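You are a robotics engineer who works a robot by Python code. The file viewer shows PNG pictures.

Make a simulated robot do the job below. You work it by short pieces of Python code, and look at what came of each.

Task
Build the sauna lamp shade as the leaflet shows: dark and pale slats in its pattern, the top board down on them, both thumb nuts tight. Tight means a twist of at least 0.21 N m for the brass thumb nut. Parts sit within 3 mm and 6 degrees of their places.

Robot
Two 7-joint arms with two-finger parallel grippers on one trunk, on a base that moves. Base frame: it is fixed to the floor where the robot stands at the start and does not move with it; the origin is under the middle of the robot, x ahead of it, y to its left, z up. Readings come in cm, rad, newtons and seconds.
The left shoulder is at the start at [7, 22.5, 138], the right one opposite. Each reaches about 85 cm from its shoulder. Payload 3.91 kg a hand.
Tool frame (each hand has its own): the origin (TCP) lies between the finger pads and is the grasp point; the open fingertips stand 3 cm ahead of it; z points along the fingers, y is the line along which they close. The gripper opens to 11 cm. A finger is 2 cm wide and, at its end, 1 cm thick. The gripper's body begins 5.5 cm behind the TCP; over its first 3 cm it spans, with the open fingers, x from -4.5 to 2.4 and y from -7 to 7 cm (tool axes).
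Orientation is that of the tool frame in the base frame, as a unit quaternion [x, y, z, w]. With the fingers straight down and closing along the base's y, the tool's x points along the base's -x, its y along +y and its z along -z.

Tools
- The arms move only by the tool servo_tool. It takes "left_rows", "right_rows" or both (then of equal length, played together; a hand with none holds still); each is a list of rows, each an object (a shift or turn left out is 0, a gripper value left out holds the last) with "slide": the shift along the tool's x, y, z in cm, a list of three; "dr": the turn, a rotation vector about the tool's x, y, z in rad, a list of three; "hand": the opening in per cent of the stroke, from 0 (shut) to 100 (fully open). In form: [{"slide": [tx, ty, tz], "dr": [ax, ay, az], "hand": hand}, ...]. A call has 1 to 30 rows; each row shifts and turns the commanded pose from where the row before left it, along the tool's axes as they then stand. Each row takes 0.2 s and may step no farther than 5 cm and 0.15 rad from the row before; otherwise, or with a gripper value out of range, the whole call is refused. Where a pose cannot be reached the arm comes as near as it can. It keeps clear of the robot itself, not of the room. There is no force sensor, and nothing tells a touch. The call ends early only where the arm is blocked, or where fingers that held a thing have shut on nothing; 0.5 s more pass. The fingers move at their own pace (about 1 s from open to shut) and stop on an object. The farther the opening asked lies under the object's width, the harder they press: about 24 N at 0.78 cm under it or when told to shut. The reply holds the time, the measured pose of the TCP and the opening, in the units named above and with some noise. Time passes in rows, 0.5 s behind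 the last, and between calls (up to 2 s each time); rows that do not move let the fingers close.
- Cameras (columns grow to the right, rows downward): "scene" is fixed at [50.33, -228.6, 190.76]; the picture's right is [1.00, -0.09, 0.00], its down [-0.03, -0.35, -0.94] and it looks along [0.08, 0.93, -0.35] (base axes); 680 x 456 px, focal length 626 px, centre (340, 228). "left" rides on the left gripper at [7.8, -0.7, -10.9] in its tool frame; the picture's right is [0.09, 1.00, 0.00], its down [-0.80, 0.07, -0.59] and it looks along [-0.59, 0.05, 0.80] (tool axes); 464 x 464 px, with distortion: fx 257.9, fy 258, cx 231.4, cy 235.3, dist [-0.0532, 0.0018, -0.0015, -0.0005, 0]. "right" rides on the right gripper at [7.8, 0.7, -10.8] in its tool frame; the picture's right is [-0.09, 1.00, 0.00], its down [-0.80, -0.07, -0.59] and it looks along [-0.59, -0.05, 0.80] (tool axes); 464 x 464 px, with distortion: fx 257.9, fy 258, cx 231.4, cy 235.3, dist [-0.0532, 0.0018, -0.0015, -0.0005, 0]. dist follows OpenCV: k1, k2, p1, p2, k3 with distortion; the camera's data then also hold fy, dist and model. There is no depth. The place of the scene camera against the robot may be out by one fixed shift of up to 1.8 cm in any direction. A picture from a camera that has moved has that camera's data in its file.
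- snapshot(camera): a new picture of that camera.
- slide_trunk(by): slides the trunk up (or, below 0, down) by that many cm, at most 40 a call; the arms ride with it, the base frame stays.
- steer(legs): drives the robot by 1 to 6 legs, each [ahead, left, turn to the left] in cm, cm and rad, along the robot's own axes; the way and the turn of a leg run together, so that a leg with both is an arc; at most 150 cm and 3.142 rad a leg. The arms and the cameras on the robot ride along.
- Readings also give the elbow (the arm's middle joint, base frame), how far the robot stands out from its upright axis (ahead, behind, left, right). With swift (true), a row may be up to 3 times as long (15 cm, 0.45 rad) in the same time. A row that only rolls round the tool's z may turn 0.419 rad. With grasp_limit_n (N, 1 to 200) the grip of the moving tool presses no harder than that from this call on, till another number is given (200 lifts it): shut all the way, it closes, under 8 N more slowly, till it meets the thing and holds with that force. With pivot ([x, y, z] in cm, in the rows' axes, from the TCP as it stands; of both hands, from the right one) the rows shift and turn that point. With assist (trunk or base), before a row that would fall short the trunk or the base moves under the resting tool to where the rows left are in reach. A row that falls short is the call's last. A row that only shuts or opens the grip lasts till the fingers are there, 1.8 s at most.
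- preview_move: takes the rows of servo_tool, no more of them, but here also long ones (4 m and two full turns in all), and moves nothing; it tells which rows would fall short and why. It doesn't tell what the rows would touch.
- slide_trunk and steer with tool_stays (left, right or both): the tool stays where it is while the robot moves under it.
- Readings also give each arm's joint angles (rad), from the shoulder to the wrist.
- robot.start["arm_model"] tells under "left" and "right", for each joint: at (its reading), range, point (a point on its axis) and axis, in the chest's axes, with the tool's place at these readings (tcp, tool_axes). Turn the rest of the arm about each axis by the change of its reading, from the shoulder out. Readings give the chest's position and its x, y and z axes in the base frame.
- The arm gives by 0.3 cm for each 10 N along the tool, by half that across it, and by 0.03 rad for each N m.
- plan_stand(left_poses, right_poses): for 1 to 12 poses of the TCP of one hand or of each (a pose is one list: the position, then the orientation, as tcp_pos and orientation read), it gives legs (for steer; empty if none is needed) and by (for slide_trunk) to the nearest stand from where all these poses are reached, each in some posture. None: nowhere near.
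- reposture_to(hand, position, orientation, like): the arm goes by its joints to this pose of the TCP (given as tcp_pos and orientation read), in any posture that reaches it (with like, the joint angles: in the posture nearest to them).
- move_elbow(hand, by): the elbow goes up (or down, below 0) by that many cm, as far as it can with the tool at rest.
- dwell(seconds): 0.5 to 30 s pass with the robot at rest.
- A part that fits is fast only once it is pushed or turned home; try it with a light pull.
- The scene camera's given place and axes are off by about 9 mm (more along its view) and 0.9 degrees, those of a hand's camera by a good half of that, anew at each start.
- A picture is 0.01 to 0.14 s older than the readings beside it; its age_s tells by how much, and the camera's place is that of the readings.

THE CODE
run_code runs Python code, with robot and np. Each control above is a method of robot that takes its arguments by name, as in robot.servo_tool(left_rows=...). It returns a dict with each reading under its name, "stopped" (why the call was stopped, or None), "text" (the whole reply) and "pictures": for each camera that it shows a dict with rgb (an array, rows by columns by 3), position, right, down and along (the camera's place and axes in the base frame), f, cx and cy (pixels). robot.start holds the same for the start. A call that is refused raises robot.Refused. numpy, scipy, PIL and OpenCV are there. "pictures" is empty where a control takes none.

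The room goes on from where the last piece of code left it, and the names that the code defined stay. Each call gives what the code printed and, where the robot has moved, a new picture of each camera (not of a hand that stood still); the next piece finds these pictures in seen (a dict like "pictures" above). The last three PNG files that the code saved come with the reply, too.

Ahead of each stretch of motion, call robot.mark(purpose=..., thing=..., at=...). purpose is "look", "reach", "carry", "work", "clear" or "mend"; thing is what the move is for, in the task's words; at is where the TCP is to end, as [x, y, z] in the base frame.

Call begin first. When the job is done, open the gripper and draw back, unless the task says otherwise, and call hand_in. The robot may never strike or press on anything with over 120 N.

Request:
begin()

```text
The code runs in /workdir/runs/start0.
time: 0.0
left_tcp_pos: [52.92, 8.19, 127.88]
left_orientation: [0.0, 1.0, 0.001, 0.0]
left_finger_gap: 10.98
left_joint angles: [2.194, 0.278, -1.983, 1.412, -1.461, 0.62, 2.615]
left_elbow: [31.19, 28.87, 154.72]
right_tcp_pos: [40.09, -33.56, 114.76]
right_orientation: [0.0, 1.0, 0.001, 0.0]
right_finger_gap: 11.02
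right_joint angles: [-0.49, 2.126, 0.363, 2.108, -1.148, 0.312, 2.412]
right_elbow: [16.03, -47.59, 151.77]
trunk travel left (down, up): [-87.5, 6.5]
robot x, y, heading: [-0.04, 0.28, -0.001]
stands out: [58.0, 26.5, 36.4, 55.9]
chest position: [0.5, -0.2, 138.01]
chest axes: [[1.0, 0.0, -0.004], [0.0, 1.0, 0.0013], [0.004, -0.0013, 1.0]]
at 0 s; pictures: scene, right, left
```

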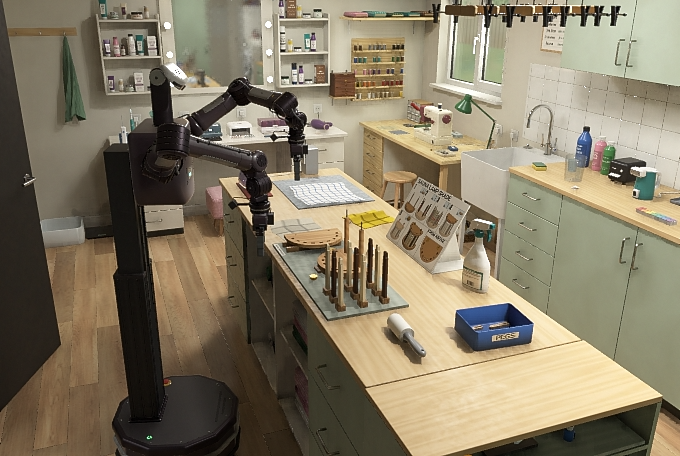

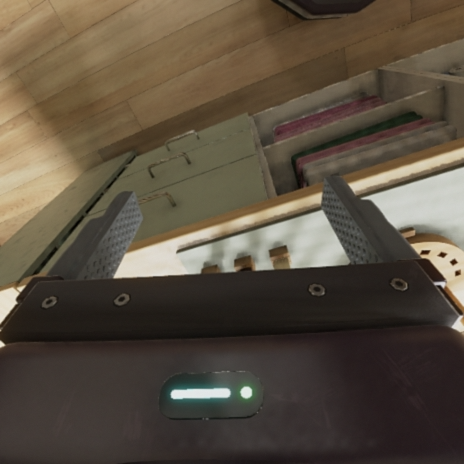

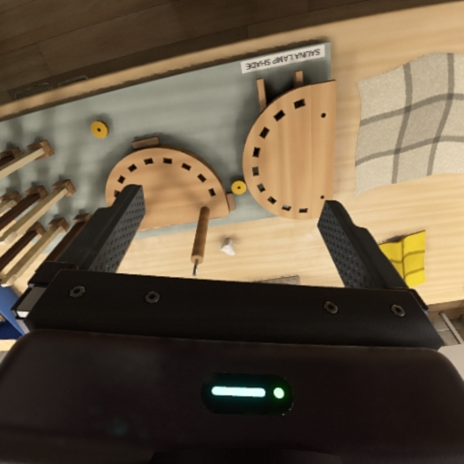

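```python
from PIL import Image
import cv2, json
print(robot.start.keys())
for k,v in robot.start['pictures'].items():
    print(k,{a:b for a,b in v.items() if a!='rgb'})
print(robot.start['arm_model'])
def crop(img,x0,y0,x1,y1,s,name):
    im=Image.fromarray(np.asarray(img).astype(np.uint8)).crop((x0,y0,x1,y1)).resize((int((x1-x0)*s),int((y1-y0)*s)),Image.LANCZOS)
    im.save(name)
P=robot.start['pictures']
crop(P['scene']['rgb'],260,170,500,330,5,'a.png')
crop(P['left']['rgb'],0,20,400,320,3,'b.png')
crop(P['scene']['rgb'],380,170,480,280,9,'c.png')
```

```text
dict_keys(['stopped', 'text', 'time', 'left_tcp_pos', 'left_orientation', 'left_finger_gap', 'left_joint angles', 'left_elbow', 'right_tcp_pos', 'right_orientation', 'right_finger_gap', 'right_joint angles', 'right_elbow', 'trunk travel left (down, up)', 'robot x, y, heading', 'stands out', 'chest position', 'chest axes', 'pictures', 'arm_model'])
scene {'position': array([  50.33, -228.6 ,  190.76]), 'right': array([ 0.9963, -0.0863,  0.    ]), 'down': array([-0.0301, -0.3471, -0.9374]), 'along': array([ 0.0809,  0.9339, -0.3484]), 'f': 626.4, 'cx': 340.0, 'cy': 228.0, 'age_s': 0.044}
right {'position': array([ 32.52, -33.01, 125.76]), 'right': array([0.0865, 0.9963, 0.    ]), 'down': array([ 0.8018, -0.0696,  0.5936]), 'along': array([ 0.5913, -0.0513, -0.8048]), 'f': 257.9, 'cx': 231.4, 'cy': 235.3, 'fy': 258.0, 'dist': array([-0.0532,  0.0018, -0.0015, -0.0005,  0.    ]), 'model': 'radial', 'age_s': 0.041}
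left {'position': array([ 45.08,   7.67, 138.58]), 'right': array([-8.710e-02,  9.962e-01,  7.000e-04]), 'down': array([0.8015, 0.0697, 0.5939]), 'along': array([ 0.5916,  0.0523, -0.8046]), 'f': 257.9, 'cx': 231.4, 'cy': 235.3, 'fy': 258.0, 'dist': array([-0.0532,  0.0018, -0.0015, -0.0005,  0.    ]), 'model': 'radial', 'age_s': 0.024}
{'left': {'at': [2.19388, 0.27681, -1.98234, 1.41127, -1.46084, 0.61924, 2.61415], 'range': [[-1.15192, 2.96706], [-0.40143, 2.56563], [-2.56563, 2.56563], [0.03491, 2.51327], [-1.46608, 1.46608], [-2.00713, 2.00713], [-3.00197, 3.00197]], 'point': [[6.45, 15.68, 0.03], [6.45, 22.68, 0.02], [13.46, 25.14, 5.09], [30.69, 29.13, 16.59], [47.93, 6.38, 15.37], [51.73, 8.56, 9.28], [51.77, 8.55, 3.78]], 'axis': [[0.0, -1.0, 0.0013], [-0.5868, 0.001, 0.8097], [-0.7789, -0.274, -0.5641], [0.4493, 0.3838, -0.8068], [-0.6995, -0.4106, -0.5849], [-0.5031, 0.8642, -0.005], [-0.0073, 0.0016, 1.0]], 'slides': [False, False, False, False, False, False, False], 'tcp': [51.87, 8.53, -9.72], 'tool_axes': [[-1.0, 0.0001, -0.0073], [0.0002, 1.0, -0.0016], [0.0073, -0.0016, -1.0]]}, 'right': {'at': [-0.49096, 2.12581, 0.3632, 2.10871, -1.14843, 0.31189, 2.41187], 'range': [[-1.15192, 2.96706], [-0.40143, 2.56563], [-2.56563, 2.56563], [0.03491, 2.51327], [-1.46608, 1.46608], [-2.00713, 2.00713], [-3.00197, 3.00197]], 'point': [[6.45, -15.32, 0.07], [6.45, -22.32, 0.07], [8.67, -29.97, 4.28], [15.78, -47.43, 13.74], [37.27, -31.72, 3.37], [39.04, -33.26, -3.75], [39.08, -33.27, -9.25]], 'axis': [[0.0, -1.0, 0.0013], [-0.8838, 0.0006, 0.4679], [0.2466, -0.8493, 0.4668], [0.0578, 0.4937, 0.8677], [0.7074, -0.6335, 0.3134], [0.6662, 0.7457, 0.0037], [0.0076, -0.0018, -1.0]], 'slides': [False, False, False, False, False, False, False], 'tcp': [39.19, -33.3, -22.75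], 'tool_axes': [[-1.0, -0.0006, -0.0076], [-0.0006, 1.0, -0.0018], [0.0076, -0.0018, -1.0]]}}
at 0 s; pictures: a.png, b.png, c.png
```

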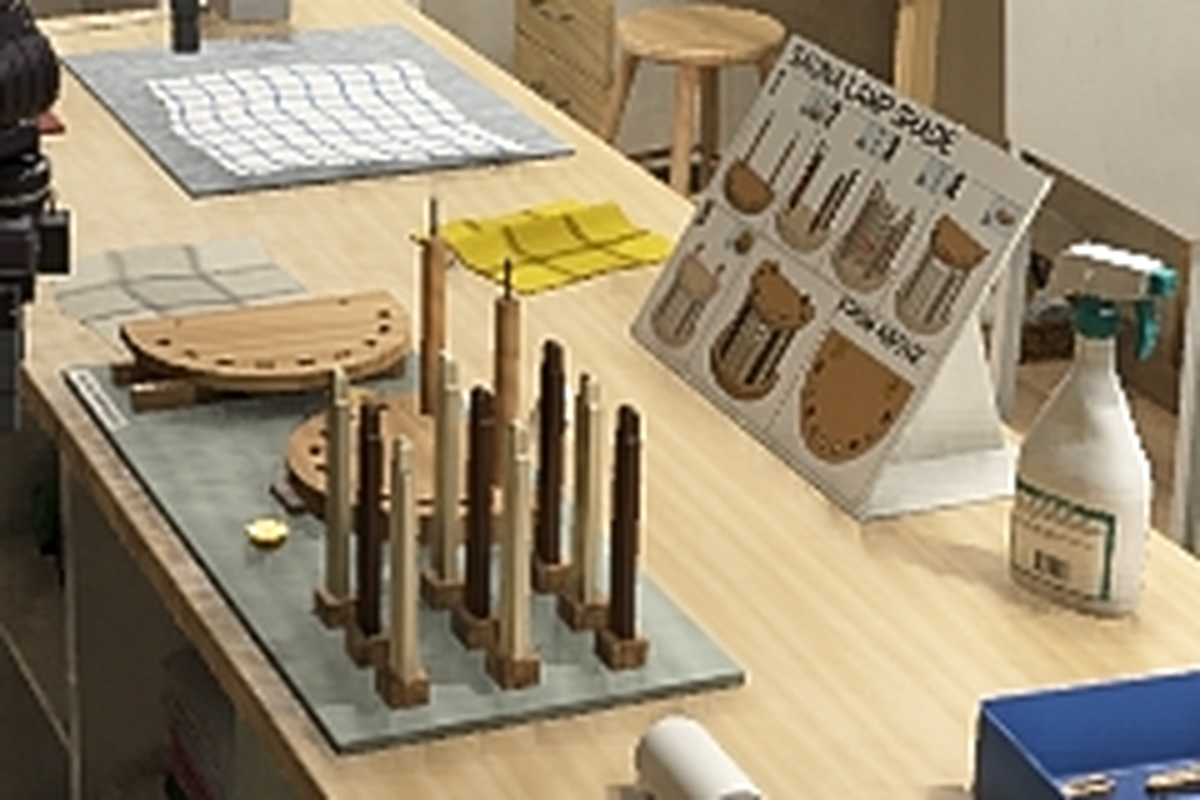

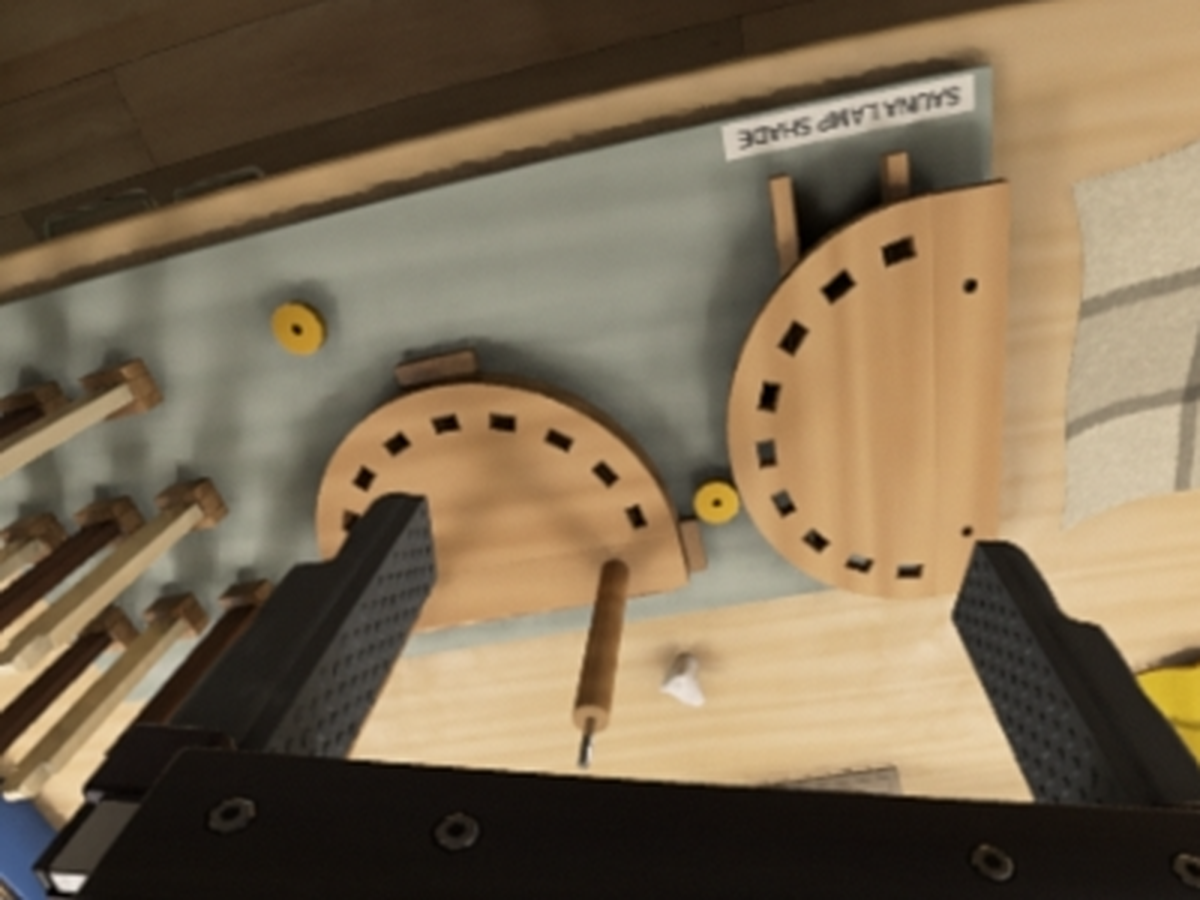

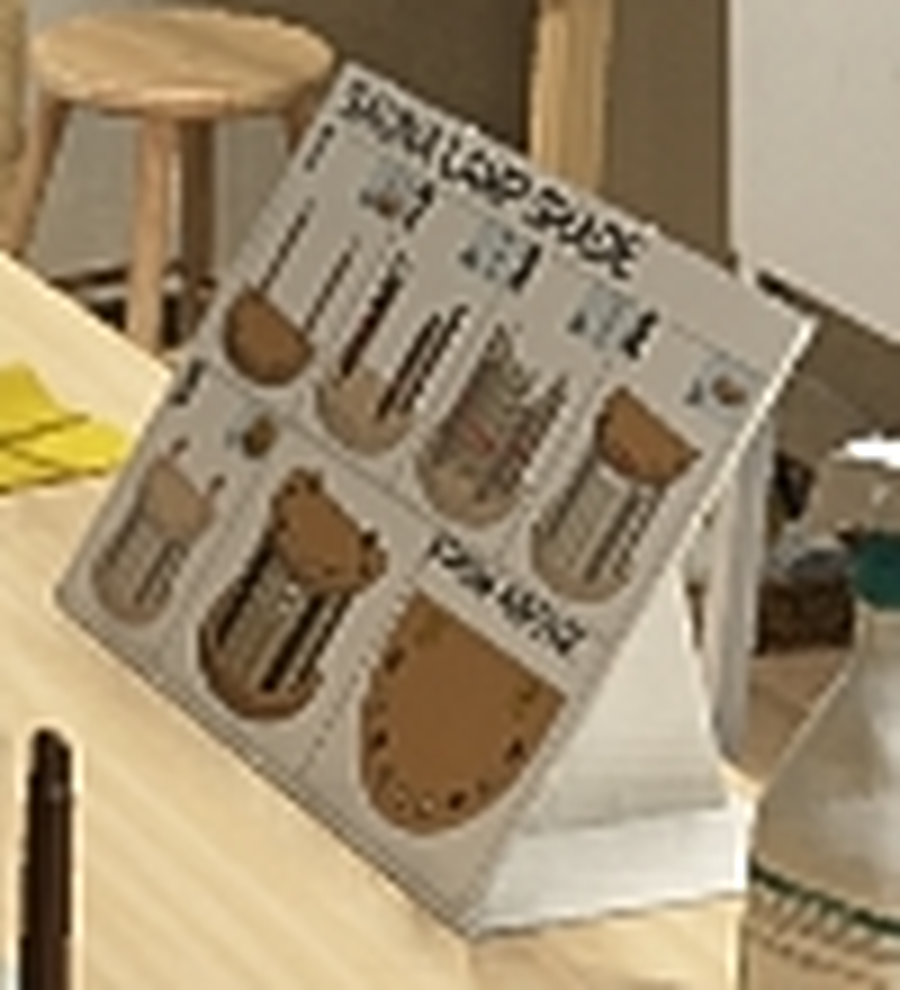

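```python
from scipy.spatial.transform import Rotation as Rot
from scipy.optimize import least_squares
np.set_printoptions(precision=3,suppress=True,linewidth=150)
def camR(c):
    R=np.array([c['right'],c['down'],c['along']],float).T
    u,s,vt=np.linalg.svd(R); return u@vt
def K(c): return np.array([[c['f'],0,c['cx']],[0,c.get('fy',c['f']),c['cy']],[0,0,1.]])
def D(c): return np.array(c.get('dist',np.zeros(5)),float)
def ray(c,uv):
    p=cv2.undistortPoints(np.array([[uv]],float),K(c),D(c))[0,0]
    d=camR(c)@np.array([p[0],p[1],1.]); return np.array(c['position'],float),d/np.linalg.norm(d)
def proj(c,X):
    X=np.atleast_2d(np.array(X,float)); Xc=(X-np.array(c['position']))@camR(c)
    uv,_=cv2.projectPoints(Xc,np.zeros(3),np.zeros(3),K(c),D(c)); return uv[:,0,:]
def onz(c,uv,z):
    o,d=ray(c,uv); return o+d*(z-o[2])/d[2]
def tri(obs):
    A=np.zeros((3,3));b=np.zeros(3)
    for c,uv in obs:
        o,d=ray(c,uv); M=np.eye(3)-np.outer(d,d); A+=M;b+=M@o
    X=np.linalg.solve(A,b)
    return X,[np.round(proj(c,X)[0]-np.array(uv),2) for c,uv in obs]
S0,L0,R0=P['scene'],P['left'],P['right']
sc=lambda x,y:(260+x/5-.5,170+y/5-.5)
lc=lambda x,y:(x/3-.5,20+y/3-.5)
print('nut1',tri([(S0,sc(266,530)),(L0,lc(297,329))]))
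print('post tip',tri([(S0,sc(434,198)),(L0,lc(585,765))]))
print('post top',tri([(S0,sc(434,238)),(L0,lc(591,716))]))
print('mat corner',tri([(S0,sc(63,371)),(L0,lc(990,67))]))
print('top board corner',tri([(S0,sc(121,325)),(L0,lc(1008,181))]))
def avgsnap(cam,n=6):
    acc=None
    for i in range(n):
        p=robot.snapshot(camera=cam)['pictures'][cam]
        acc=p['rgb'].astype(float) if acc is None else acc+p['rgb']
    p=dict(p);p['rgb']=acc/n
    return p
r=robot.snapshot(camera='scene'); print(r['text'])
```

```text
nut1 (array([ 58.472, -14.43 ,  92.143]), [array([-0.34,  0.1 ]), array([0.12, 0.81])])
post tip (array([ 72.903,   4.652, 111.48 ]), [array([-0.32,  0.35]), array([0.11, 1.27])])
post top (array([ 72.824,   4.594, 108.088]), [array([-0.54,  0.51]), array([0.16, 1.84])])
mat corner (array([42.713, 22.448, 90.865]), [array([-0.32, -0.  ]), array([-0.25,  1.05])])
top board corner (array([47.619, 23.617, 94.447]), [array([-0.7 ,  0.07]), array([-0.48,  2.25])])
taken
at 0 s; pictures: none, as the robot has not moved
```

```python
S0=avgsnap('scene',12);L0=avgsnap('left',12);R0=avgsnap('right',12)
for n,p in dict(matA=(63,371),matB=(337,752),matC=(746,677)).items(): print(n,onz(S0,sc(*p),90.9))
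for n,p in dict(leafL=(632,332),leafR=(862,519),leafB=(1010,497),spray=(1080,600)).items(): print(n,onz(S0,sc(*p),90.3))
hold=[(337,596),(372,638),(403,680),(445,576),(478,617),(514,656),(552,562),(585,600),(622,638)]
tops=[(340,370),(370,402),(403,437),(447,356),(482,388),(518,424),(553,342),(586,374),(629,407)]
for h,t in zip(hold,tops):
    X=onz(S0,sc(*h),93)
    o,d=ray(S0,sc(*t)); s=(X[1]-o[1])/d[1]
    print(X,o+s*d)
for p in [(349,519),(365,479),(397,442),(446,423),(503,422),(558,439),(604,473),(636,516)]: print('hole',onz(L0,lc(*p),92.7))
for p in [(899,250),(838,286),(793,338),(769,396),(767,453),(783,502),(816,540),(859,563),(909,570),(970,286),(966,531)]: print('top',onz(L0,lc(*p),94.4))
print('nut2',onz(L0,lc(716,502),92.1))
crop(S0['rgb'],260,200,420,325,7,'a.png')
crop(S0['rgb'],380,170,480,280,9,'c.png')
crop(R0['rgb'],150,160,464,340,4,'b.png')
```

```text
matA [42.851 22.345 90.9  ]
matB [ 61.766 -46.774  90.9  ]
matC [ 90.507 -38.606  90.9  ]
leafL [93.145 28.863 90.3  ]
leafR [104.614 -12.293  90.3  ]
leafB [117.085  -9.218  90.3  ]
spray [117.266 -27.617  90.3  ]
[ 63.049 -27.828  93.   ] [ 63.383 -27.828 110.282]
[ 65.017 -34.63   93.   ] [ 64.942 -34.63  110.626]
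[ 66.61  -41.041  93.   ] [ 66.61  -41.041 110.73 ]
[ 71.02  -25.226  93.   ] [ 71.08  -25.226 110.036]
[ 72.667 -32.024  93.   ] [ 72.795 -32.024 110.309]
[ 74.466 -38.179  93.   ] [ 74.519 -38.179 110.164]
[ 79.008 -23.558  93.   ] [ 78.792 -23.558 110.183]
[ 80.517 -29.99   93.   ] [ 80.233 -29.99  110.264]
[ 82.224 -36.121  93.   ] [ 82.274 -36.121 110.259]
hole [ 70.288 -13.172  92.7  ]
hole [ 67.308 -11.636  92.7  ]
hole [64.636 -9.227 92.7  ]
hole [63.168 -6.041 92.7  ]
hole [62.828 -2.542 92.7  ]
hole [63.641  0.796 92.7  ]
hole [65.652  3.672 92.7  ]
hole [68.494  5.821 92.7  ]
top [51.034 18.866 94.4  ]
top [53.091 16.019 94.4  ]
top [55.986 14.047 94.4  ]
top [59.318 13.179 94.4  ]
top [62.754 13.545 94.4  ]
top [65.858 14.992 94.4  ]
top [68.322 17.525 94.4  ]
top [69.757 20.659 94.4  ]
top [69.986 24.098 94.4  ]
top [52.384 23.081 94.4  ]
top [66.801 27.065 94.4  ]
nut2 [67.328 10.987 92.1  ]
at 0 s; pictures: a.png, c.png, b.png
```

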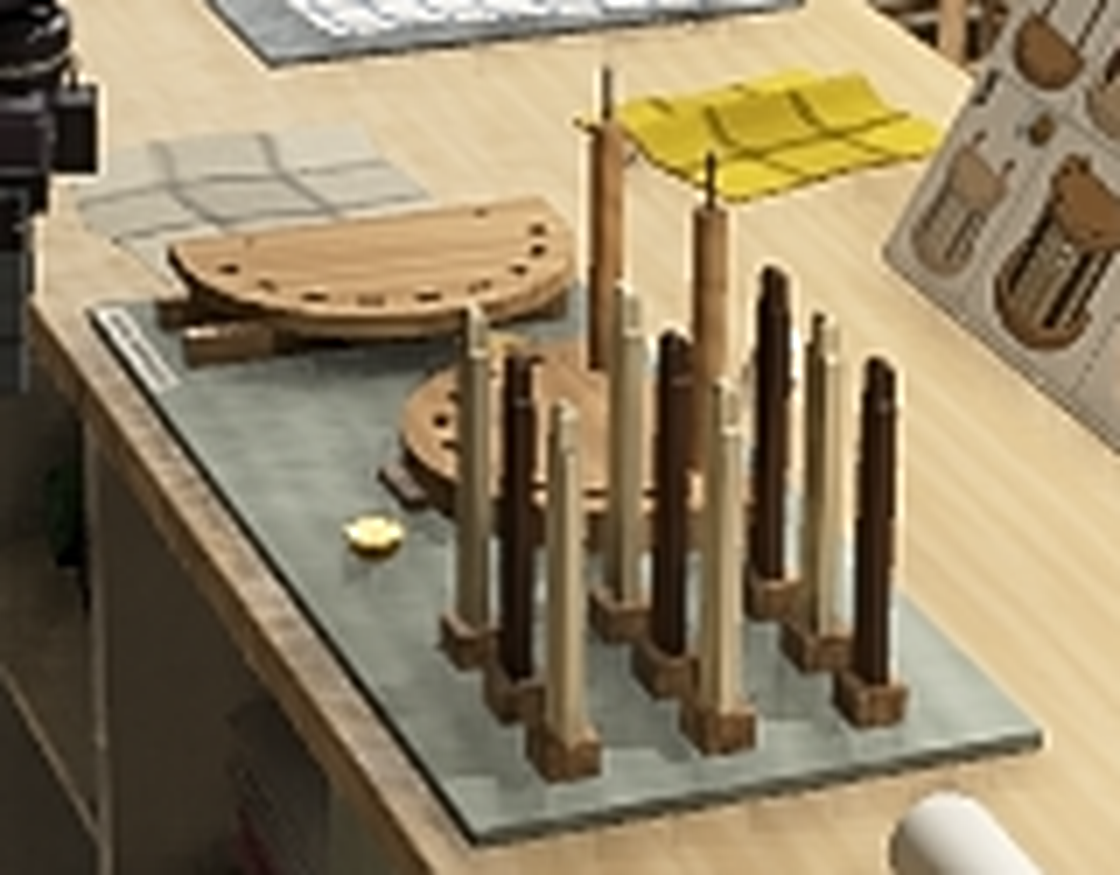

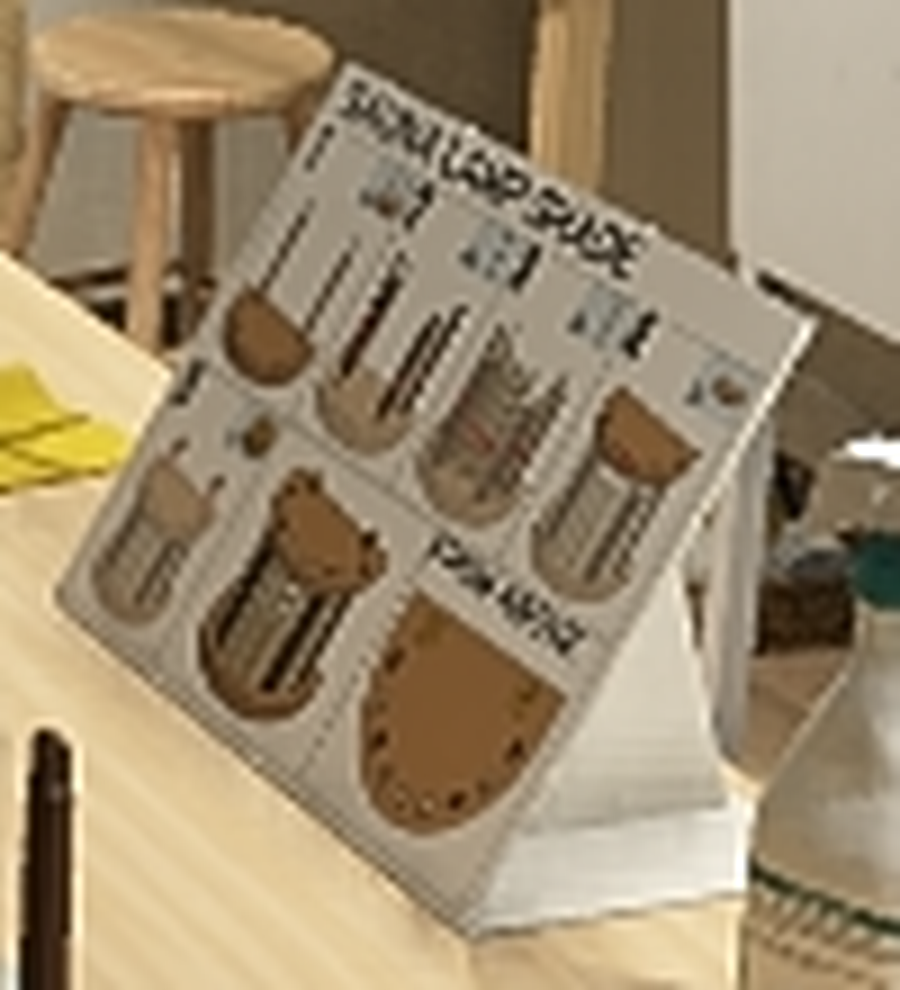

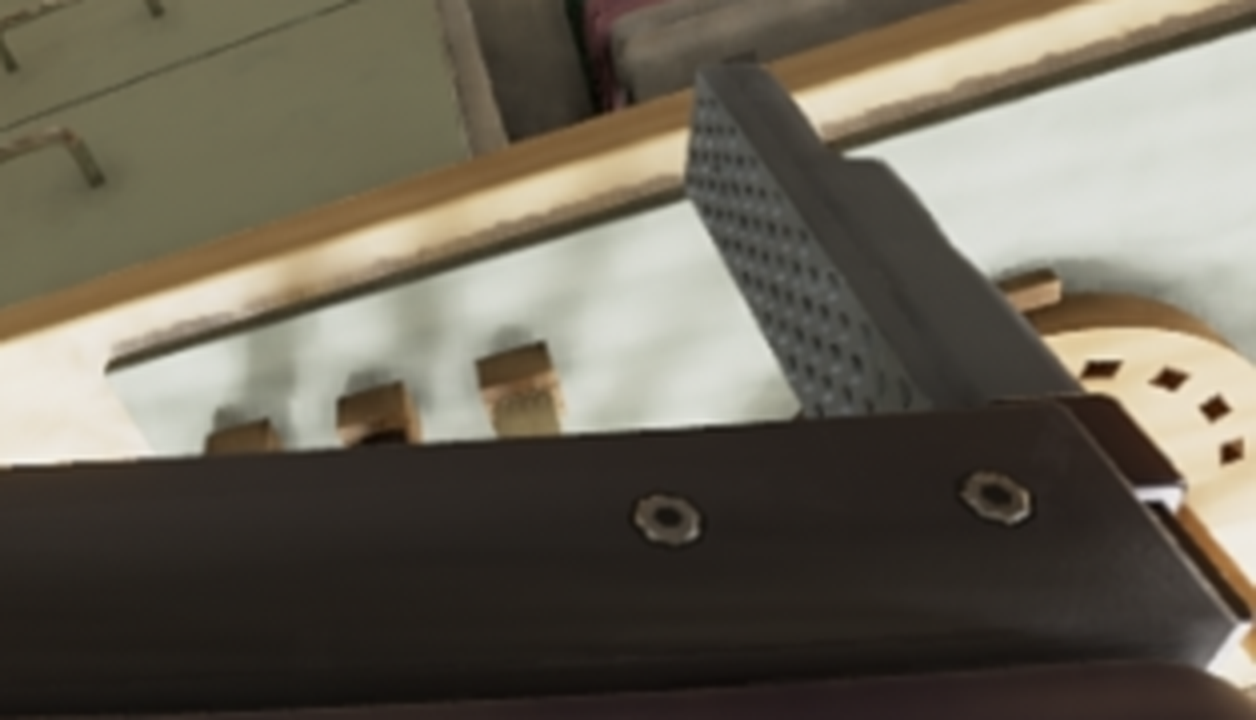

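```python
for i in range(4):
    r=robot.snapshot(camera='left'); p=r['pictures']['left']
    print(list(r.keys()),p['position'],p['right'],p['along'],np.abs(p['rgb'].astype(float)-L0['rgb']).mean())
cc=lambda x,y:(380+x/9-.5,170+y/9-.5)
src=np.float32([cc(348,62),cc(812,318),cc(475,938),cc(55,598)])
H=cv2.getPerspectiveTransform(src,np.float32([[0,0],[1260,0],[1260,900],[0,900]]))
Image.fromarray(cv2.warpPerspective(S0['rgb'].astype(np.uint8),H,(1260,900),flags=cv2.INTER_CUBIC)).save('a.png')
crop(S0['rgb'],130,60,330,270,5,'b.png')
crop(S0['rgb'],90,330,330,456,5,'c.png')
print(robot.preview_move(right_rows=[{'slide':[0,0,-5]}])['text'])
import os;print(os.listdir('.'))
```

```text
['stopped', 'text', 'taken', 'pictures'] [ 45.08   7.67 138.58] [-0.087  0.996  0.001] [ 0.592  0.052 -0.805] 3.193034757316026
['stopped', 'text', 'taken', 'pictures'] [ 45.08   7.67 138.58] [-0.087  0.996  0.001] [ 0.592  0.052 -0.805] 9.690174354274014
['stopped', 'text', 'taken', 'pictures'] [ 45.08   7.67 138.58] [-0.087  0.996  0.001] [ 0.592  0.052 -0.805] 0.6671228861144142
['stopped', 'text', 'taken', 'pictures'] [ 45.08   7.67 138.58] [-0.087  0.996  0.001] [ 0.592  0.052 -0.805] 3.931987950439291
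every row is in reach
['now.json', '.link', '.new', 'a.png', '.mark', 'c.png', '.shown', 'printed.txt', 'pics', 'b.png']
at 0 s; pictures: scene, a.png, b.png, c.png
```

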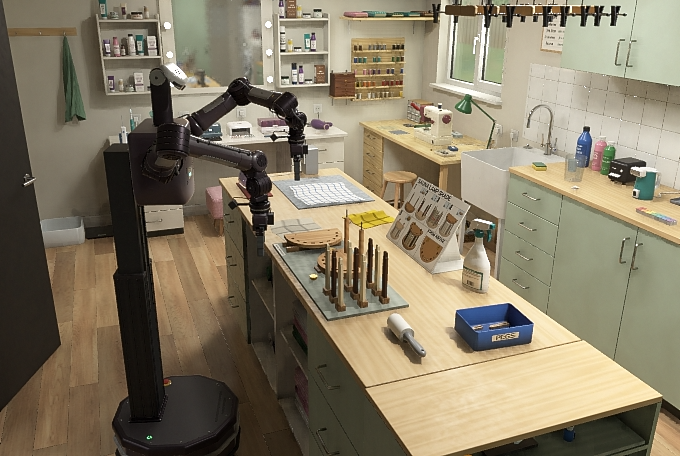

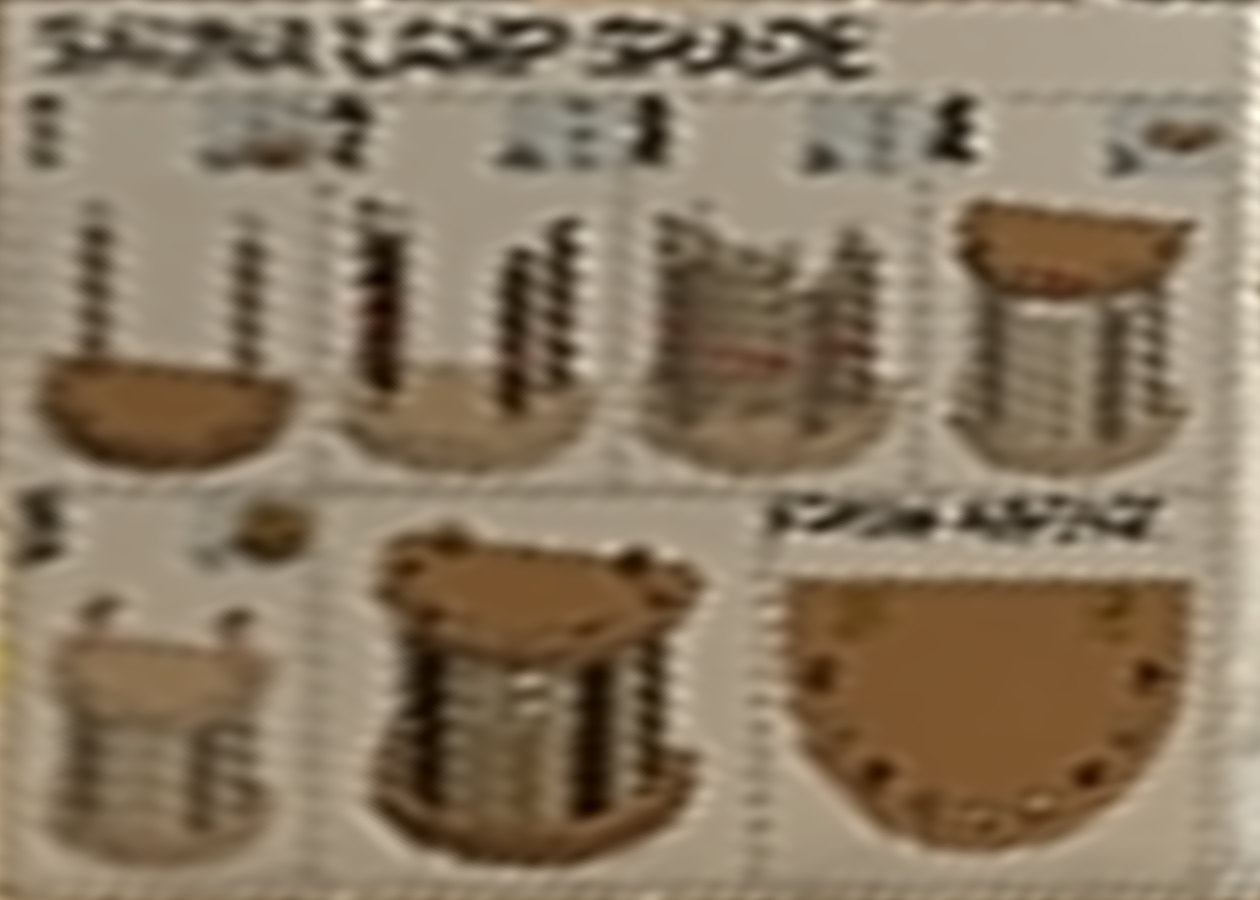

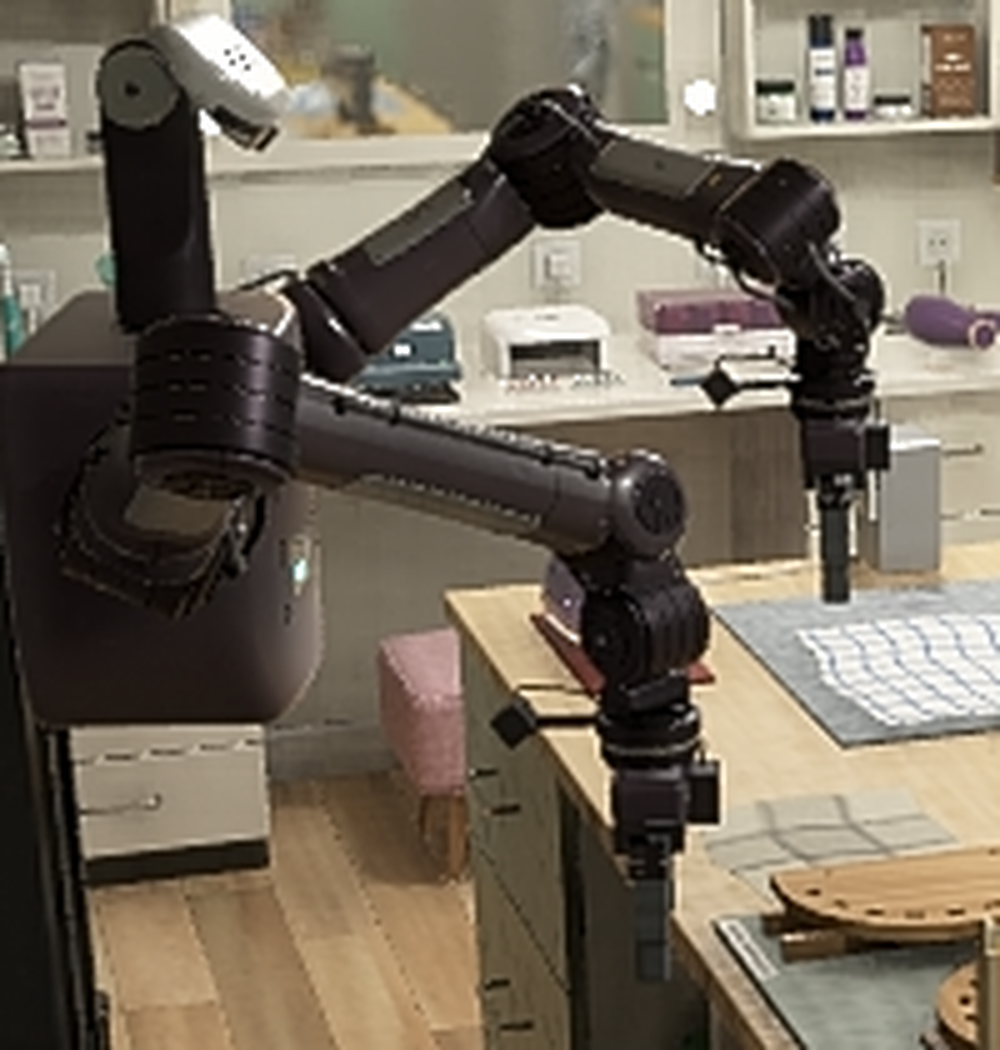

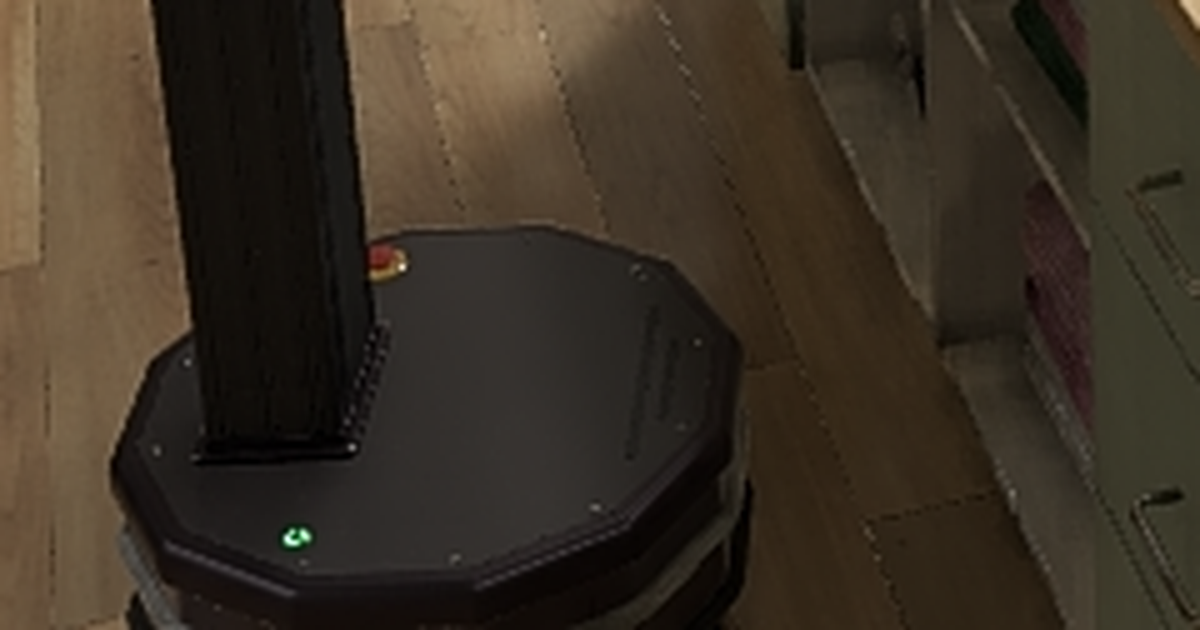

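```python
AM=robot.start['arm_model']
def fk(side,q,full=False):
    m=AM[side];R=np.eye(3);t=np.zeros(3);pts=[]
    for i in range(7):
        a=np.array(m['axis'][i]);a/=np.linalg.norm(a);p=np.array(m['point'][i])
        pts.append(R@p+t)
        Ri=Rot.from_rotvec(a*(q[i]-m['at'][i])).as_matrix();ti=p-Ri@p
        t=R@ti+t;R=R@Ri
    out=(R@np.array(m['tcp'])+t,R@np.array(m['tool_axes']).T)
    return out+(np.array(pts),) if full else out
def ik(side,p,R,q0,w=0.05,mid=0.0):
    rg=np.array(AM[side]['range']);q0=np.clip(q0,rg[:,0]+1e-3,rg[:,1]-1e-3)
    def f(q):
        a,b=fk(side,q)
        return np.r_[a-p,30*Rot.from_matrix(b@R.T).as_rotvec(),w*(q-q0),mid*((q-rg.mean(1))/(rg[:,1]-rg[:,0])*2)**3]
    s=least_squares(f,q0,bounds=(rg[:,0],rg[:,1]),max_nfev=60)
    return s.x,np.linalg.norm(s.fun[:6])
PHI=np.radians(15.3)
Rz=lambda a:Rot.from_rotvec([0,0,a]).as_matrix()
Ry=lambda a:Rot.from_rotvec([0,a,0]).as_matrix()
Rx=lambda a:Rot.from_rotvec([a,0,0]).as_matrix()
RT=Rz(PHI)
W=lambda u,v,z:RT@np.array([u,v,z],float)
T=lambda X:np.array(X,float)@RT
DOWN=np.diag([-1.,1,-1])
def down(deg): return Rz(PHI+np.radians(deg))@DOWN
SL=np.array([T(onz(S0,sc(*h),93)) for h in hold]);print(SL)
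print('table edge',T(onz(L0,lc(600,113),90.3)),T(onz(L0,lc(100,235),90.3)),T(onz(L0,lc(1000,5),90.3)))
C0=T([72.6,-3.4,92.7]);print(C0)
def test(side,stand,poses,q,zc=138):
    c=W(stand[0]+.5,stand[1],zc);Rc=Rz(PHI+np.radians(stand[2]))
    for n,p,R in poses:
        q,e=ik(side,Rc.T@(p-c),Rc.T@R,q,mid=0.1)
        print(n,np.round(q,2),round(e,2))
qR=np.array(robot.start['right_joint angles']);qL=np.array(robot.start['left_joint angles'])
poses=[]
for i in (2,0,6,8):
    for z in (107,128): poses.append((f's{i} {z}',W(SL[i,0],SL[i,1],z),down(90)))
for a in (80,40,0,-40,-80):
    for z in (107,128): poses.append((f'h{a} {z}',W(C0[0]-9.9*np.cos(np.radians(a)),C0[1]-9.9*np.sin(np.radians(a)),z),down(90+a)))
for st in [(13,-15,0),(13,-8,0)]:
    print(st);test('right',st,poses,qR)
```

```text
[[ 53.471 -43.479  93.   ]
 [ 53.574 -50.559  93.   ]
 [ 53.42  -57.163  93.   ]
 [ 61.846 -43.072  93.   ]
 [ 61.641 -50.064  93.   ]
 [ 61.752 -56.476  93.   ]
 [ 69.991 -43.572  93.   ]
 [ 69.749 -50.173  93.   ]
 [ 69.779 -56.538  93.   ]]
table edge [45.588 -9.55  90.3  ] [ 45.449 -39.324  90.3  ] [44.451 11.066 90.3  ]
[ 69.13  -22.437  92.7  ]
(13, -15, 0)
s2 107 [-0.59  2.13  0.07  1.89 -0.88  0.26  0.61] 0.0
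s2 128 [-0.09  2.37  0.03  1.88 -1.19  0.72  0.51] 0.0
s0 107 [-0.83  2.31  0.43  2.08 -0.88  0.18  1.02] 0.0
s0 128 [-0.26  2.38  0.46  2.08 -1.19  0.71  0.95] 0.0
s6 107 [-1.15  2.57  0.65  1.41 -0.93  0.44  0.83] 0.98
s6 128 [-0.89  2.57  0.89  1.29 -1.47  0.61  0.55] 0.85
s8 107 [-1.15  2.48  0.47  1.21 -0.87  0.59  0.57] 0.0
s8 128 [-0.84  2.57  0.53  1.06 -1.4   0.8   0.22] 0.0
h80 107 [-1.15  2.57  0.83  1.66 -0.96  0.29 -0.34] 3.84
h80 128 [-0.96  2.57  1.15  1.53 -1.47  0.5  -0.51] 2.65
h40 107 [-1.15  2.57  0.88  1.83 -0.99  0.22  0.51] 2.89
h40 128 [-0.91  2.57  1.2   1.73 -1.47  0.54  0.39] 1.41
h0 107 [-1.15  2.57  0.95  1.95 -0.98  0.17  1.34] 5.97
h0 128 [-1.    2.57  1.38  1.85 -1.47  0.48  1.27] 3.85
h-40 107 [-1.15  2.57  1.    1.96 -0.92  0.17  2.06] 10.92
h-40 128 [-1.14  2.57  1.53  1.83 -1.47  0.38  2.  ] 8.6
h-80 107 [-1.15  2.57  1.    1.87 -0.86  0.19  2.7 ] 15.24
h-80 128 [-1.15  2.57  1.48  1.75 -1.35  0.34  2.64] 12.9
(13, -8, 0)
s2 107 [-0.54  2.11 -0.07  1.73 -0.84  0.35  0.43] 0.0
s2 128 [-0.11  2.37 -0.12  1.71 -1.17  0.75  0.3 ] 0.0
s0 107 [-0.7   2.2   0.24  2.   -0.88  0.21  0.81] 0.0
s0 128 [-0.14  2.36  0.22  2.   -1.2   0.71  0.72] 0.0
s6 107 [-1.14  2.55  0.51  1.3  -0.86  0.55  0.72] 0.0
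s6 128 [-0.86  2.57  0.71  1.15 -1.46  0.69  0.35] 0.0
s8 107 [-1.15  2.51  0.24  1.07 -0.67  0.76  0.57] 0.0
s8 128 [-0.94  2.57  0.45  0.79 -1.47  0.87 -0.05] 0.25
h80 107 [-1.15  2.57  0.73  1.54 -0.96  0.36 -0.46] 0.81
h80 128 [-0.87  2.57  0.96  1.43 -1.47  0.59 -0.69] 0.46
h40 107 [-1.12  2.54  0.77  1.77 -0.98  0.26  0.39] 0.0
h40 128 [-0.67  2.57  0.83  1.75 -1.29  0.69  0.29] 0.0
h0 107 [-1.15  2.57  0.88  1.88 -1.01  0.2   1.25] 1.61
h0 128 [-0.87  2.57  1.18  1.79 -1.47  0.57  1.13] 0.18
h-40 107 [-1.15  2.57  0.94  1.9  -0.97  0.19  1.98] 6.35
h-40 128 [-1.02  2.57  1.36  1.78 -1.47  0.46  1.9 ] 4.33
h-80 107 [-1.15  2.57  0.95  1.81 -0.91  0.22  2.63] 10.77
h-80 128 [-1.15  2.57  1.47  1.66 -1.47  0.35  2.52] 8.59
at 0 s; pictures: none, as the robot has not moved
```

```python
MD={s:dict(a=np.array(AM[s]['axis'])/np.linalg.norm(AM[s]['axis'],axis=1)[:,None],p=np.array(AM[s]['point']),at=np.array(AM[s]['at']),rg=np.array(AM[s]['range']),tcp=np.array(AM[s]['tcp']),ax=Rot.from_matrix(np.array(AM[s]['tool_axes']).T).as_matrix()) for s in AM}
def skew(a): return np.array([[0,-a[2],a[1]],[a[2],0,-a[0]],[-a[1],a[0],0]])
for s in MD:
    MD[s]['K']=np.array([skew(a) for a in MD[s]['a']]);MD[s]['K2']=MD[s]['K']@MD[s]['K']
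def fkb(side,Q):
    m=MD[side];Q=np.atleast_2d(Q);n=len(Q);R=np.tile(np.eye(3),(n,1,1));t=np.zeros((n,3));pts=[];axs=[]
    for i in range(7):
        pts.append(R@m['p'][i]+t);axs.append(R@m['a'][i]);d=(Q[:,i]-m['at'][i])[:,None,None]
        Ri=np.eye(3)+np.sin(d)*m['K'][i]+(1-np.cos(d))*m['K2'][i];ti=m['p'][i]-Ri@m['p'][i]
        t=np.einsum('nij,nj->ni',R,ti)+t;R=R@Ri
    return R@m['tcp']+t,R@m['ax'],np.stack(pts,1),np.stack(axs,1)
def ikb(side,p,R,Q,it=60,mid=0.05):
    rg=MD[side]['rg'];Q=np.atleast_2d(Q).astype(float).copy()
    for k in range(it):
        a,b,pts,axs=fkb(side,Q)
        e=np.c_[(p-a)/30,Rot.from_matrix(R@b.transpose(0,2,1)).as_rotvec()]
        J=np.concatenate([np.cross(axs,a[:,None]-pts)/30,axs],2).transpose(0,2,1)
        mg=np.minimum(Q-rg[:,0],rg[:,1]-Q);w=np.clip(mg/0.15,0.05,1)
        Jw=J*w[:,None,:];Ji=Jw.transpose(0,2,1)@np.linalg.inv(Jw@J.transpose(0,2,1)+1e-3*np.eye(6))
        dq=np.einsum('nij,nj->ni',Ji,e)
        if k<it-6 and mid:
            g=(np.exp(-(Q-rg[:,0])/.25)-np.exp(-(rg[:,1]-Q)/.25))*mid*4
            dq+=g-np.einsum('nij,nj->ni',Ji@J,g)
        dq*=np.minimum(1,0.4/(np.abs(dq).max(1,keepdims=True)+1e-9))
        Q=np.clip(Q+dq,rg[:,0],rg[:,1])
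    a,b,pts,axs=fkb(side,Q)
    err=np.linalg.norm(np.c_[p-a,30*Rot.from_matrix(R@b.transpose(0,2,1)).as_rotvec()],axis=1)
    return Q,err,np.minimum(Q-rg[:,0],rg[:,1]-Q).min(1),pts
rng=np.random.default_rng(0)
def chest(stand,zc): 
    Rc=Rz(PHI+np.radians(stand[2]));return W(stand[0],stand[1],zc)+Rc@np.array([.5,0,0]),Rc
def fams(side,stand,zc,p,R,n=120):
    c,Rc=chest(stand,zc);rg=MD[side]['rg']
    Q,e,mg,pts=ikb(side,Rc.T@(p-c),Rc.T@R,rng.uniform(rg[:,0],rg[:,1],(n,7)),it=120)
    out=[]
    for i in np.argsort(-mg):
        if e[i]<.05 and all(np.abs(Q[i]-o).max()>.6 for o in out):
            out.append(Q[i]);print('   ',np.round(Q[i],2),'m',round(mg[i],2),'elbow',np.round(T(Rc@pts[i,3]+c)))
    return out
for n,p,R in poses:
    print(n);fams('right',(13,-12,0),142,p,R)
```

```text
s2 107
    [-0.74  2.08  0.1   1.78 -0.82  0.23  0.52] m 0.42 elbow [ 31. -60. 152.]
    [ 1.89 -0.05  2.23  1.77  0.89  0.2   1.46] m 0.34 elbow [ 49. -34. 151.]
    [ 1.61  1.4  -1.91  1.7  -1.28 -0.03  0.29] m 0.19 elbow [ 27. -64. 142.]
    [ 0.13  0.09  0.59  1.83  0.01 -2.   -2.17] m 0.01 elbow [ 26. -38. 113.]
s2 128
    [ 2.46 -0.13  2.13  1.89  0.89  0.72  1.39] m 0.27 elbow [ 39. -32. 165.]
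    [-0.13  2.3  -0.05  1.85 -1.13  0.63  0.46] m 0.26 elbow [ 24. -57. 162.]
s0 107
    [ 1.72  1.17 -2.05  1.95 -1.23 -0.07  0.75] m 0.24 elbow [ 33. -61. 143.]
    [-0.92  2.27  0.36  2.   -0.8   0.12  0.93] m 0.23 elbow [ 37. -57. 153.]
    [ 2.1  -0.3   2.56  2.01  0.66  0.16  1.62] m 0.01 elbow [ 46. -26. 155.]
s0 128
    [-0.28  2.32  0.34  2.09 -1.15  0.6   0.89] m 0.25 elbow [ 27. -56. 162.]
    [ 2.62  1.04 -2.43  2.05 -1.47  0.46  0.81] m 0.0 elbow [ 29. -60. 155.]
    [ 2.77 -0.31  2.57  2.14  0.63  0.73  1.54] m 0.0 elbow [ 32. -26. 168.]
s6 107
    [ 1.68  0.68 -2.11  1.21 -1.16  0.25  0.56] m 0.31 elbow [ 44. -52. 144.]
    [ 1.77 -0.25  2.29  1.26  0.98  0.38  2.09] m 0.15 elbow [ 49. -28. 147.]
    [ 0.49  0.09  0.16  1.39  0.01 -1.89 -1.76] m 0.12 elbow [ 36. -37. 117.]
s6 128
    [ 2.26 -0.21  2.37  1.36  1.11  0.78  2.09] m 0.19 elbow [ 44. -29. 160.]
    [ 2.24  0.58 -2.4   1.29 -1.33  0.64  0.55] m 0.13 elbow [ 41. -50. 157.]
    [-0.9   2.57  0.74  1.29 -1.33  0.65  0.55] m 0.0 elbow [ 41. -50. 157.]
s8 107
    [1.68 0.08 2.21 1.   1.07 0.44 2.  ] m 0.36 elbow [ 50. -38. 144.]
    [ 1.64  0.79 -2.12  0.94 -1.18  0.33  0.21] m 0.28 elbow [ 42. -54. 143.]
    [ 0.58  0.24  0.36  1.2  -0.04 -1.82 -1.96] m 0.18 elbow [ 38. -42. 119.]
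s8 128
    [2.2  0.1  2.32 1.14 1.09 0.89 1.92] m 0.25 elbow [ 45. -39. 158.]
    [-0.9   2.51  0.5   1.05 -1.31  0.76  0.22] m 0.06 elbow [ 40. -51. 156.]
    [ 2.16  0.69 -2.43  0.97 -1.47  0.62  0.12] m 0.0 elbow [ 41. -52. 154.]
h80 107
    [ 1.71  0.54 -2.11  1.41 -1.13  0.2  -0.52] m 0.34 elbow [ 46. -48. 145.]
    [ 0.39 -0.1   0.09  1.54 -0.34 -1.95 -2.7 ] m 0.06 elbow [ 33. -32. 115.]
    [ 0.45  0.13 -0.32  1.5   0.69 -1.98  2.91] m 0.03 elbow [ 35. -38. 116.]
h80 128
    [ 2.28  0.46 -2.31  1.5  -1.25  0.65 -0.49] m 0.22 elbow [ 42. -46. 159.]
h40 107
    [ 1.75  0.58 -2.11  1.67 -1.12  0.11  0.38] m 0.35 elbow [ 46. -49. 146.]
    [ 0.21 -0.02 -0.14  1.78  0.03 -1.99 -2.16] m 0.02 elbow [ 28. -34. 113.]
h40 128
    [ 2.36  0.52 -2.25  1.78 -1.21  0.61  0.43] m 0.25 elbow [ 40. -48. 160.]
    [-0.99  2.53  1.18  1.73 -1.47  0.46  0.35] m 0.0 elbow [ 42. -50. 156.]
h0 107
    [ 1.76  0.43 -2.11  1.72 -1.09  0.11  1.26] m 0.38 elbow [ 48. -45. 146.]
    [ 0.17 -0.04 -0.3   1.81  0.03 -2.   -1.3 ] m 0.01 elbow [ 27. -32. 113.]
h0 128
    [ 2.36  0.41 -2.18  1.83 -1.14  0.63  1.34] m 0.32 elbow [ 41. -45. 161.]
h-40 107
    [ 1.73  0.21 -2.1   1.52 -1.09  0.19  2.01] m 0.38 elbow [ 49. -39. 146.]
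    [ 0.31 -0.1  -0.45  1.64  0.13 -1.96 -0.54] m 0.05 elbow [ 31. -31. 114.]
h-40 128
    [ 2.31  0.2  -2.16  1.64 -1.11  0.69  2.09] m 0.36 elbow [ 43. -39. 161.]
h-80 107
    [ 1.64  0.03 -2.04  1.12 -1.18  0.26  2.52] m 0.29 elbow [ 50. -34. 143.]
    [ 0.51 -0.19 -0.45  1.32  0.22 -1.87  0.09] m 0.14 elbow [ 36. -28. 117.]
h-80 128
    [ 2.18  0.   -2.17  1.25 -1.2   0.76  2.6 ] m 0.26 elbow [ 45. -33. 158.]
at 0 s; pictures: none, as the robot has not moved
```

```python
qB=np.array([2.0,0.5,-2.15,1.5,-1.15,0.4,0.5])
def scan(side,stand,zc,poses,q0):
    c,Rc=chest(stand,zc)
    Pp=np.array([Rc.T@(p-c) for n,p,R in poses]);Rr=np.array([Rc.T@R for n,p,R in poses])
    return ikb(side,Pp,Rr,np.tile(q0,(len(poses),1)),it=100)
res=[]
for u in (9,13):
  for v in (-8,-14,-20):
    for h in (-15,0,10,20):
      for zc in (138,144):
        Q,e,mg,pts=scan('right',(u,v,h),zc,poses,qB)
        res.append((round(mg.min()-e.max(),2),u,v,h,zc,poses[np.argmin(mg-e)][0]))
for r_ in sorted(res,reverse=True)[:25]:print(r_)
```

```text
(np.float64(-0.0), 13, -20, 10, 144, 's0 128')
(np.float64(-0.99), 9, -20, 0, 138, 's2 128')
(np.float64(-1.07), 9, -14, 0, 144, 's2 128')
(np.float64(-1.57), 13, -20, 0, 144, 's2 128')
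(np.float64(-1.86), 9, -20, 0, 144, 'h-80 107')
(np.float64(-3.97), 9, -8, 0, 144, 's2 128')
(np.float64(-5.5), 13, -8, -15, 138, 's8 128')
(np.float64(-5.61), 13, -20, 0, 138, 's2 128')
(np.float64(-6.3), 9, -14, 0, 138, 's2 128')
(np.float64(-6.31), 13, -14, -15, 138, 'h-80 107')
(np.float64(-6.38), 13, -8, -15, 144, 's8 128')
(np.float64(-6.55), 9, -14, 20, 144, 's8 128')
(np.float64(-6.63), 9, -8, 20, 144, 's8 128')
(np.float64(-7.72), 13, -14, 0, 144, 's2 128')
(np.float64(-8.85), 13, -14, -15, 144, 'h-80 107')
(np.float64(-9.49), 9, -14, -15, 144, 's8 128')
(np.float64(-9.62), 13, -14, 10, 138, 's0 128')
(np.float64(-9.99), 9, -8, 0, 138, 's2 128')
(np.float64(-10.27), 13, -14, 10, 144, 's0 128')
(np.float64(-11.63), 13, -8, 0, 144, 's2 128')
(np.float64(-11.91), 9, -20, 20, 138, 's0 128')
(np.float64(-12.53), 9, -14, -15, 138, 's8 128')
(np.float64(-12.73), 13, -14, 0, 138, 's2 128')
(np.float64(-12.86), 9, -8, -15, 144, 's8 128')
(np.float64(-13.4), 9, -8, 20, 138, 's8 128')
at 0 s; pictures: none, as the robot has not moved
```

```python
import time
def best(side,stand,zc,poses,lo,hi,ns=10,it=60):
    c,Rc=chest(stand,zc)
    Pp=np.repeat([Rc.T@(p-c) for n,p,R in poses],ns,0);Rr=np.repeat([Rc.T@R for n,p,R in poses],ns,0)
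    Q,e,mg,pts=ikb(side,Pp,Rr,rng.uniform(lo,hi,(len(Pp),7)),it=it)
    s=(mg-e-10*((Q[:,0]<0.8)|(Q[:,2]>-1))).reshape(-1,ns);k=s.argmax(1)
    return s.max(1),Q.reshape(-1,ns,7)[np.arange(len(poses)),k]
loB=[1.6,0,-2.4,0.9,-1.3,0,-0.6];hiB=[2.5,1.2,-1.9,2,-1,0.8,2.5]
res=[];t0=time.time()
for u in (9,13):
  for v in (-12,-17,-22):
    for h in (-12,0,12):
      for zc in (138,144):
        s,Q=best('right',(u,v,h),zc,poses,loB,hiB)
        res.append((float(round(s.min(),2)),u,v,h,zc,poses[np.argmin(s)][0],float(round(np.sort(s)[1],2))))
for r_ in sorted(res,reverse=True)[:25]:print(r_)
print(time.time()-t0)
```

```text
(0.02, 13, -12, -12, 144, 'h-80 107', 0.05)
(0.01, 13, -22, 0, 144, 's2 128', 0.04)
(0.01, 9, -17, 0, 144, 's2 128', 0.09)
(-2.25, 9, -12, 0, 144, 's2 128', -0.0)
(-3.03, 13, -22, 0, 138, 's2 128', 0.03)
(-3.32, 9, -22, 0, 138, 'h-80 107', -2.16)
(-3.8, 9, -17, 0, 138, 's2 128', -1.85)
(-4.84, 13, -17, 0, 144, 's2 128', 0.1)
(-5.09, 13, -12, -12, 138, 's8 128', -0.0)
(-5.27, 9, -22, 0, 144, 'h-80 107', -1.75)
(-6.87, 13, -17, -12, 138, 'h-80 107', -4.92)
(-7.75, 9, -12, 0, 138, 's2 128', -6.88)
(-8.05, 9, -12, -12, 144, 's8 128', -7.52)
(-8.22, 9, -12, -12, 138, 's8 128', -5.74)
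(-8.7, 9, -17, -12, 144, 'h-80 128', -8.53)
(-9.32, 13, -17, 0, 138, 's2 128', -0.0)
(-9.34, 13, -12, 0, 144, 's2 128', 0.06)
(-9.39, 13, -17, -12, 144, 'h-80 107', -5.03)
(-9.69, 9, -17, 12, 144, 's2 128', -2.71)
(-9.7, 13, -22, 12, 144, 's2 128', -0.0)
(-9.72, 13, -17, 12, 144, 's2 128', -8.22)
(-9.82, 13, -17, 12, 138, 's2 128', -9.75)
(-11.4, 9, -17, -12, 138, 'h-80 107', -8.28)
(-11.64, 13, -22, -12, 144, 'h-80 128', -9.87)
(-11.87, 9, -12, 12, 144, 's0 128', -9.71)
1.4503169059753418
at 0 s; pictures: none, as the robot has not moved
```

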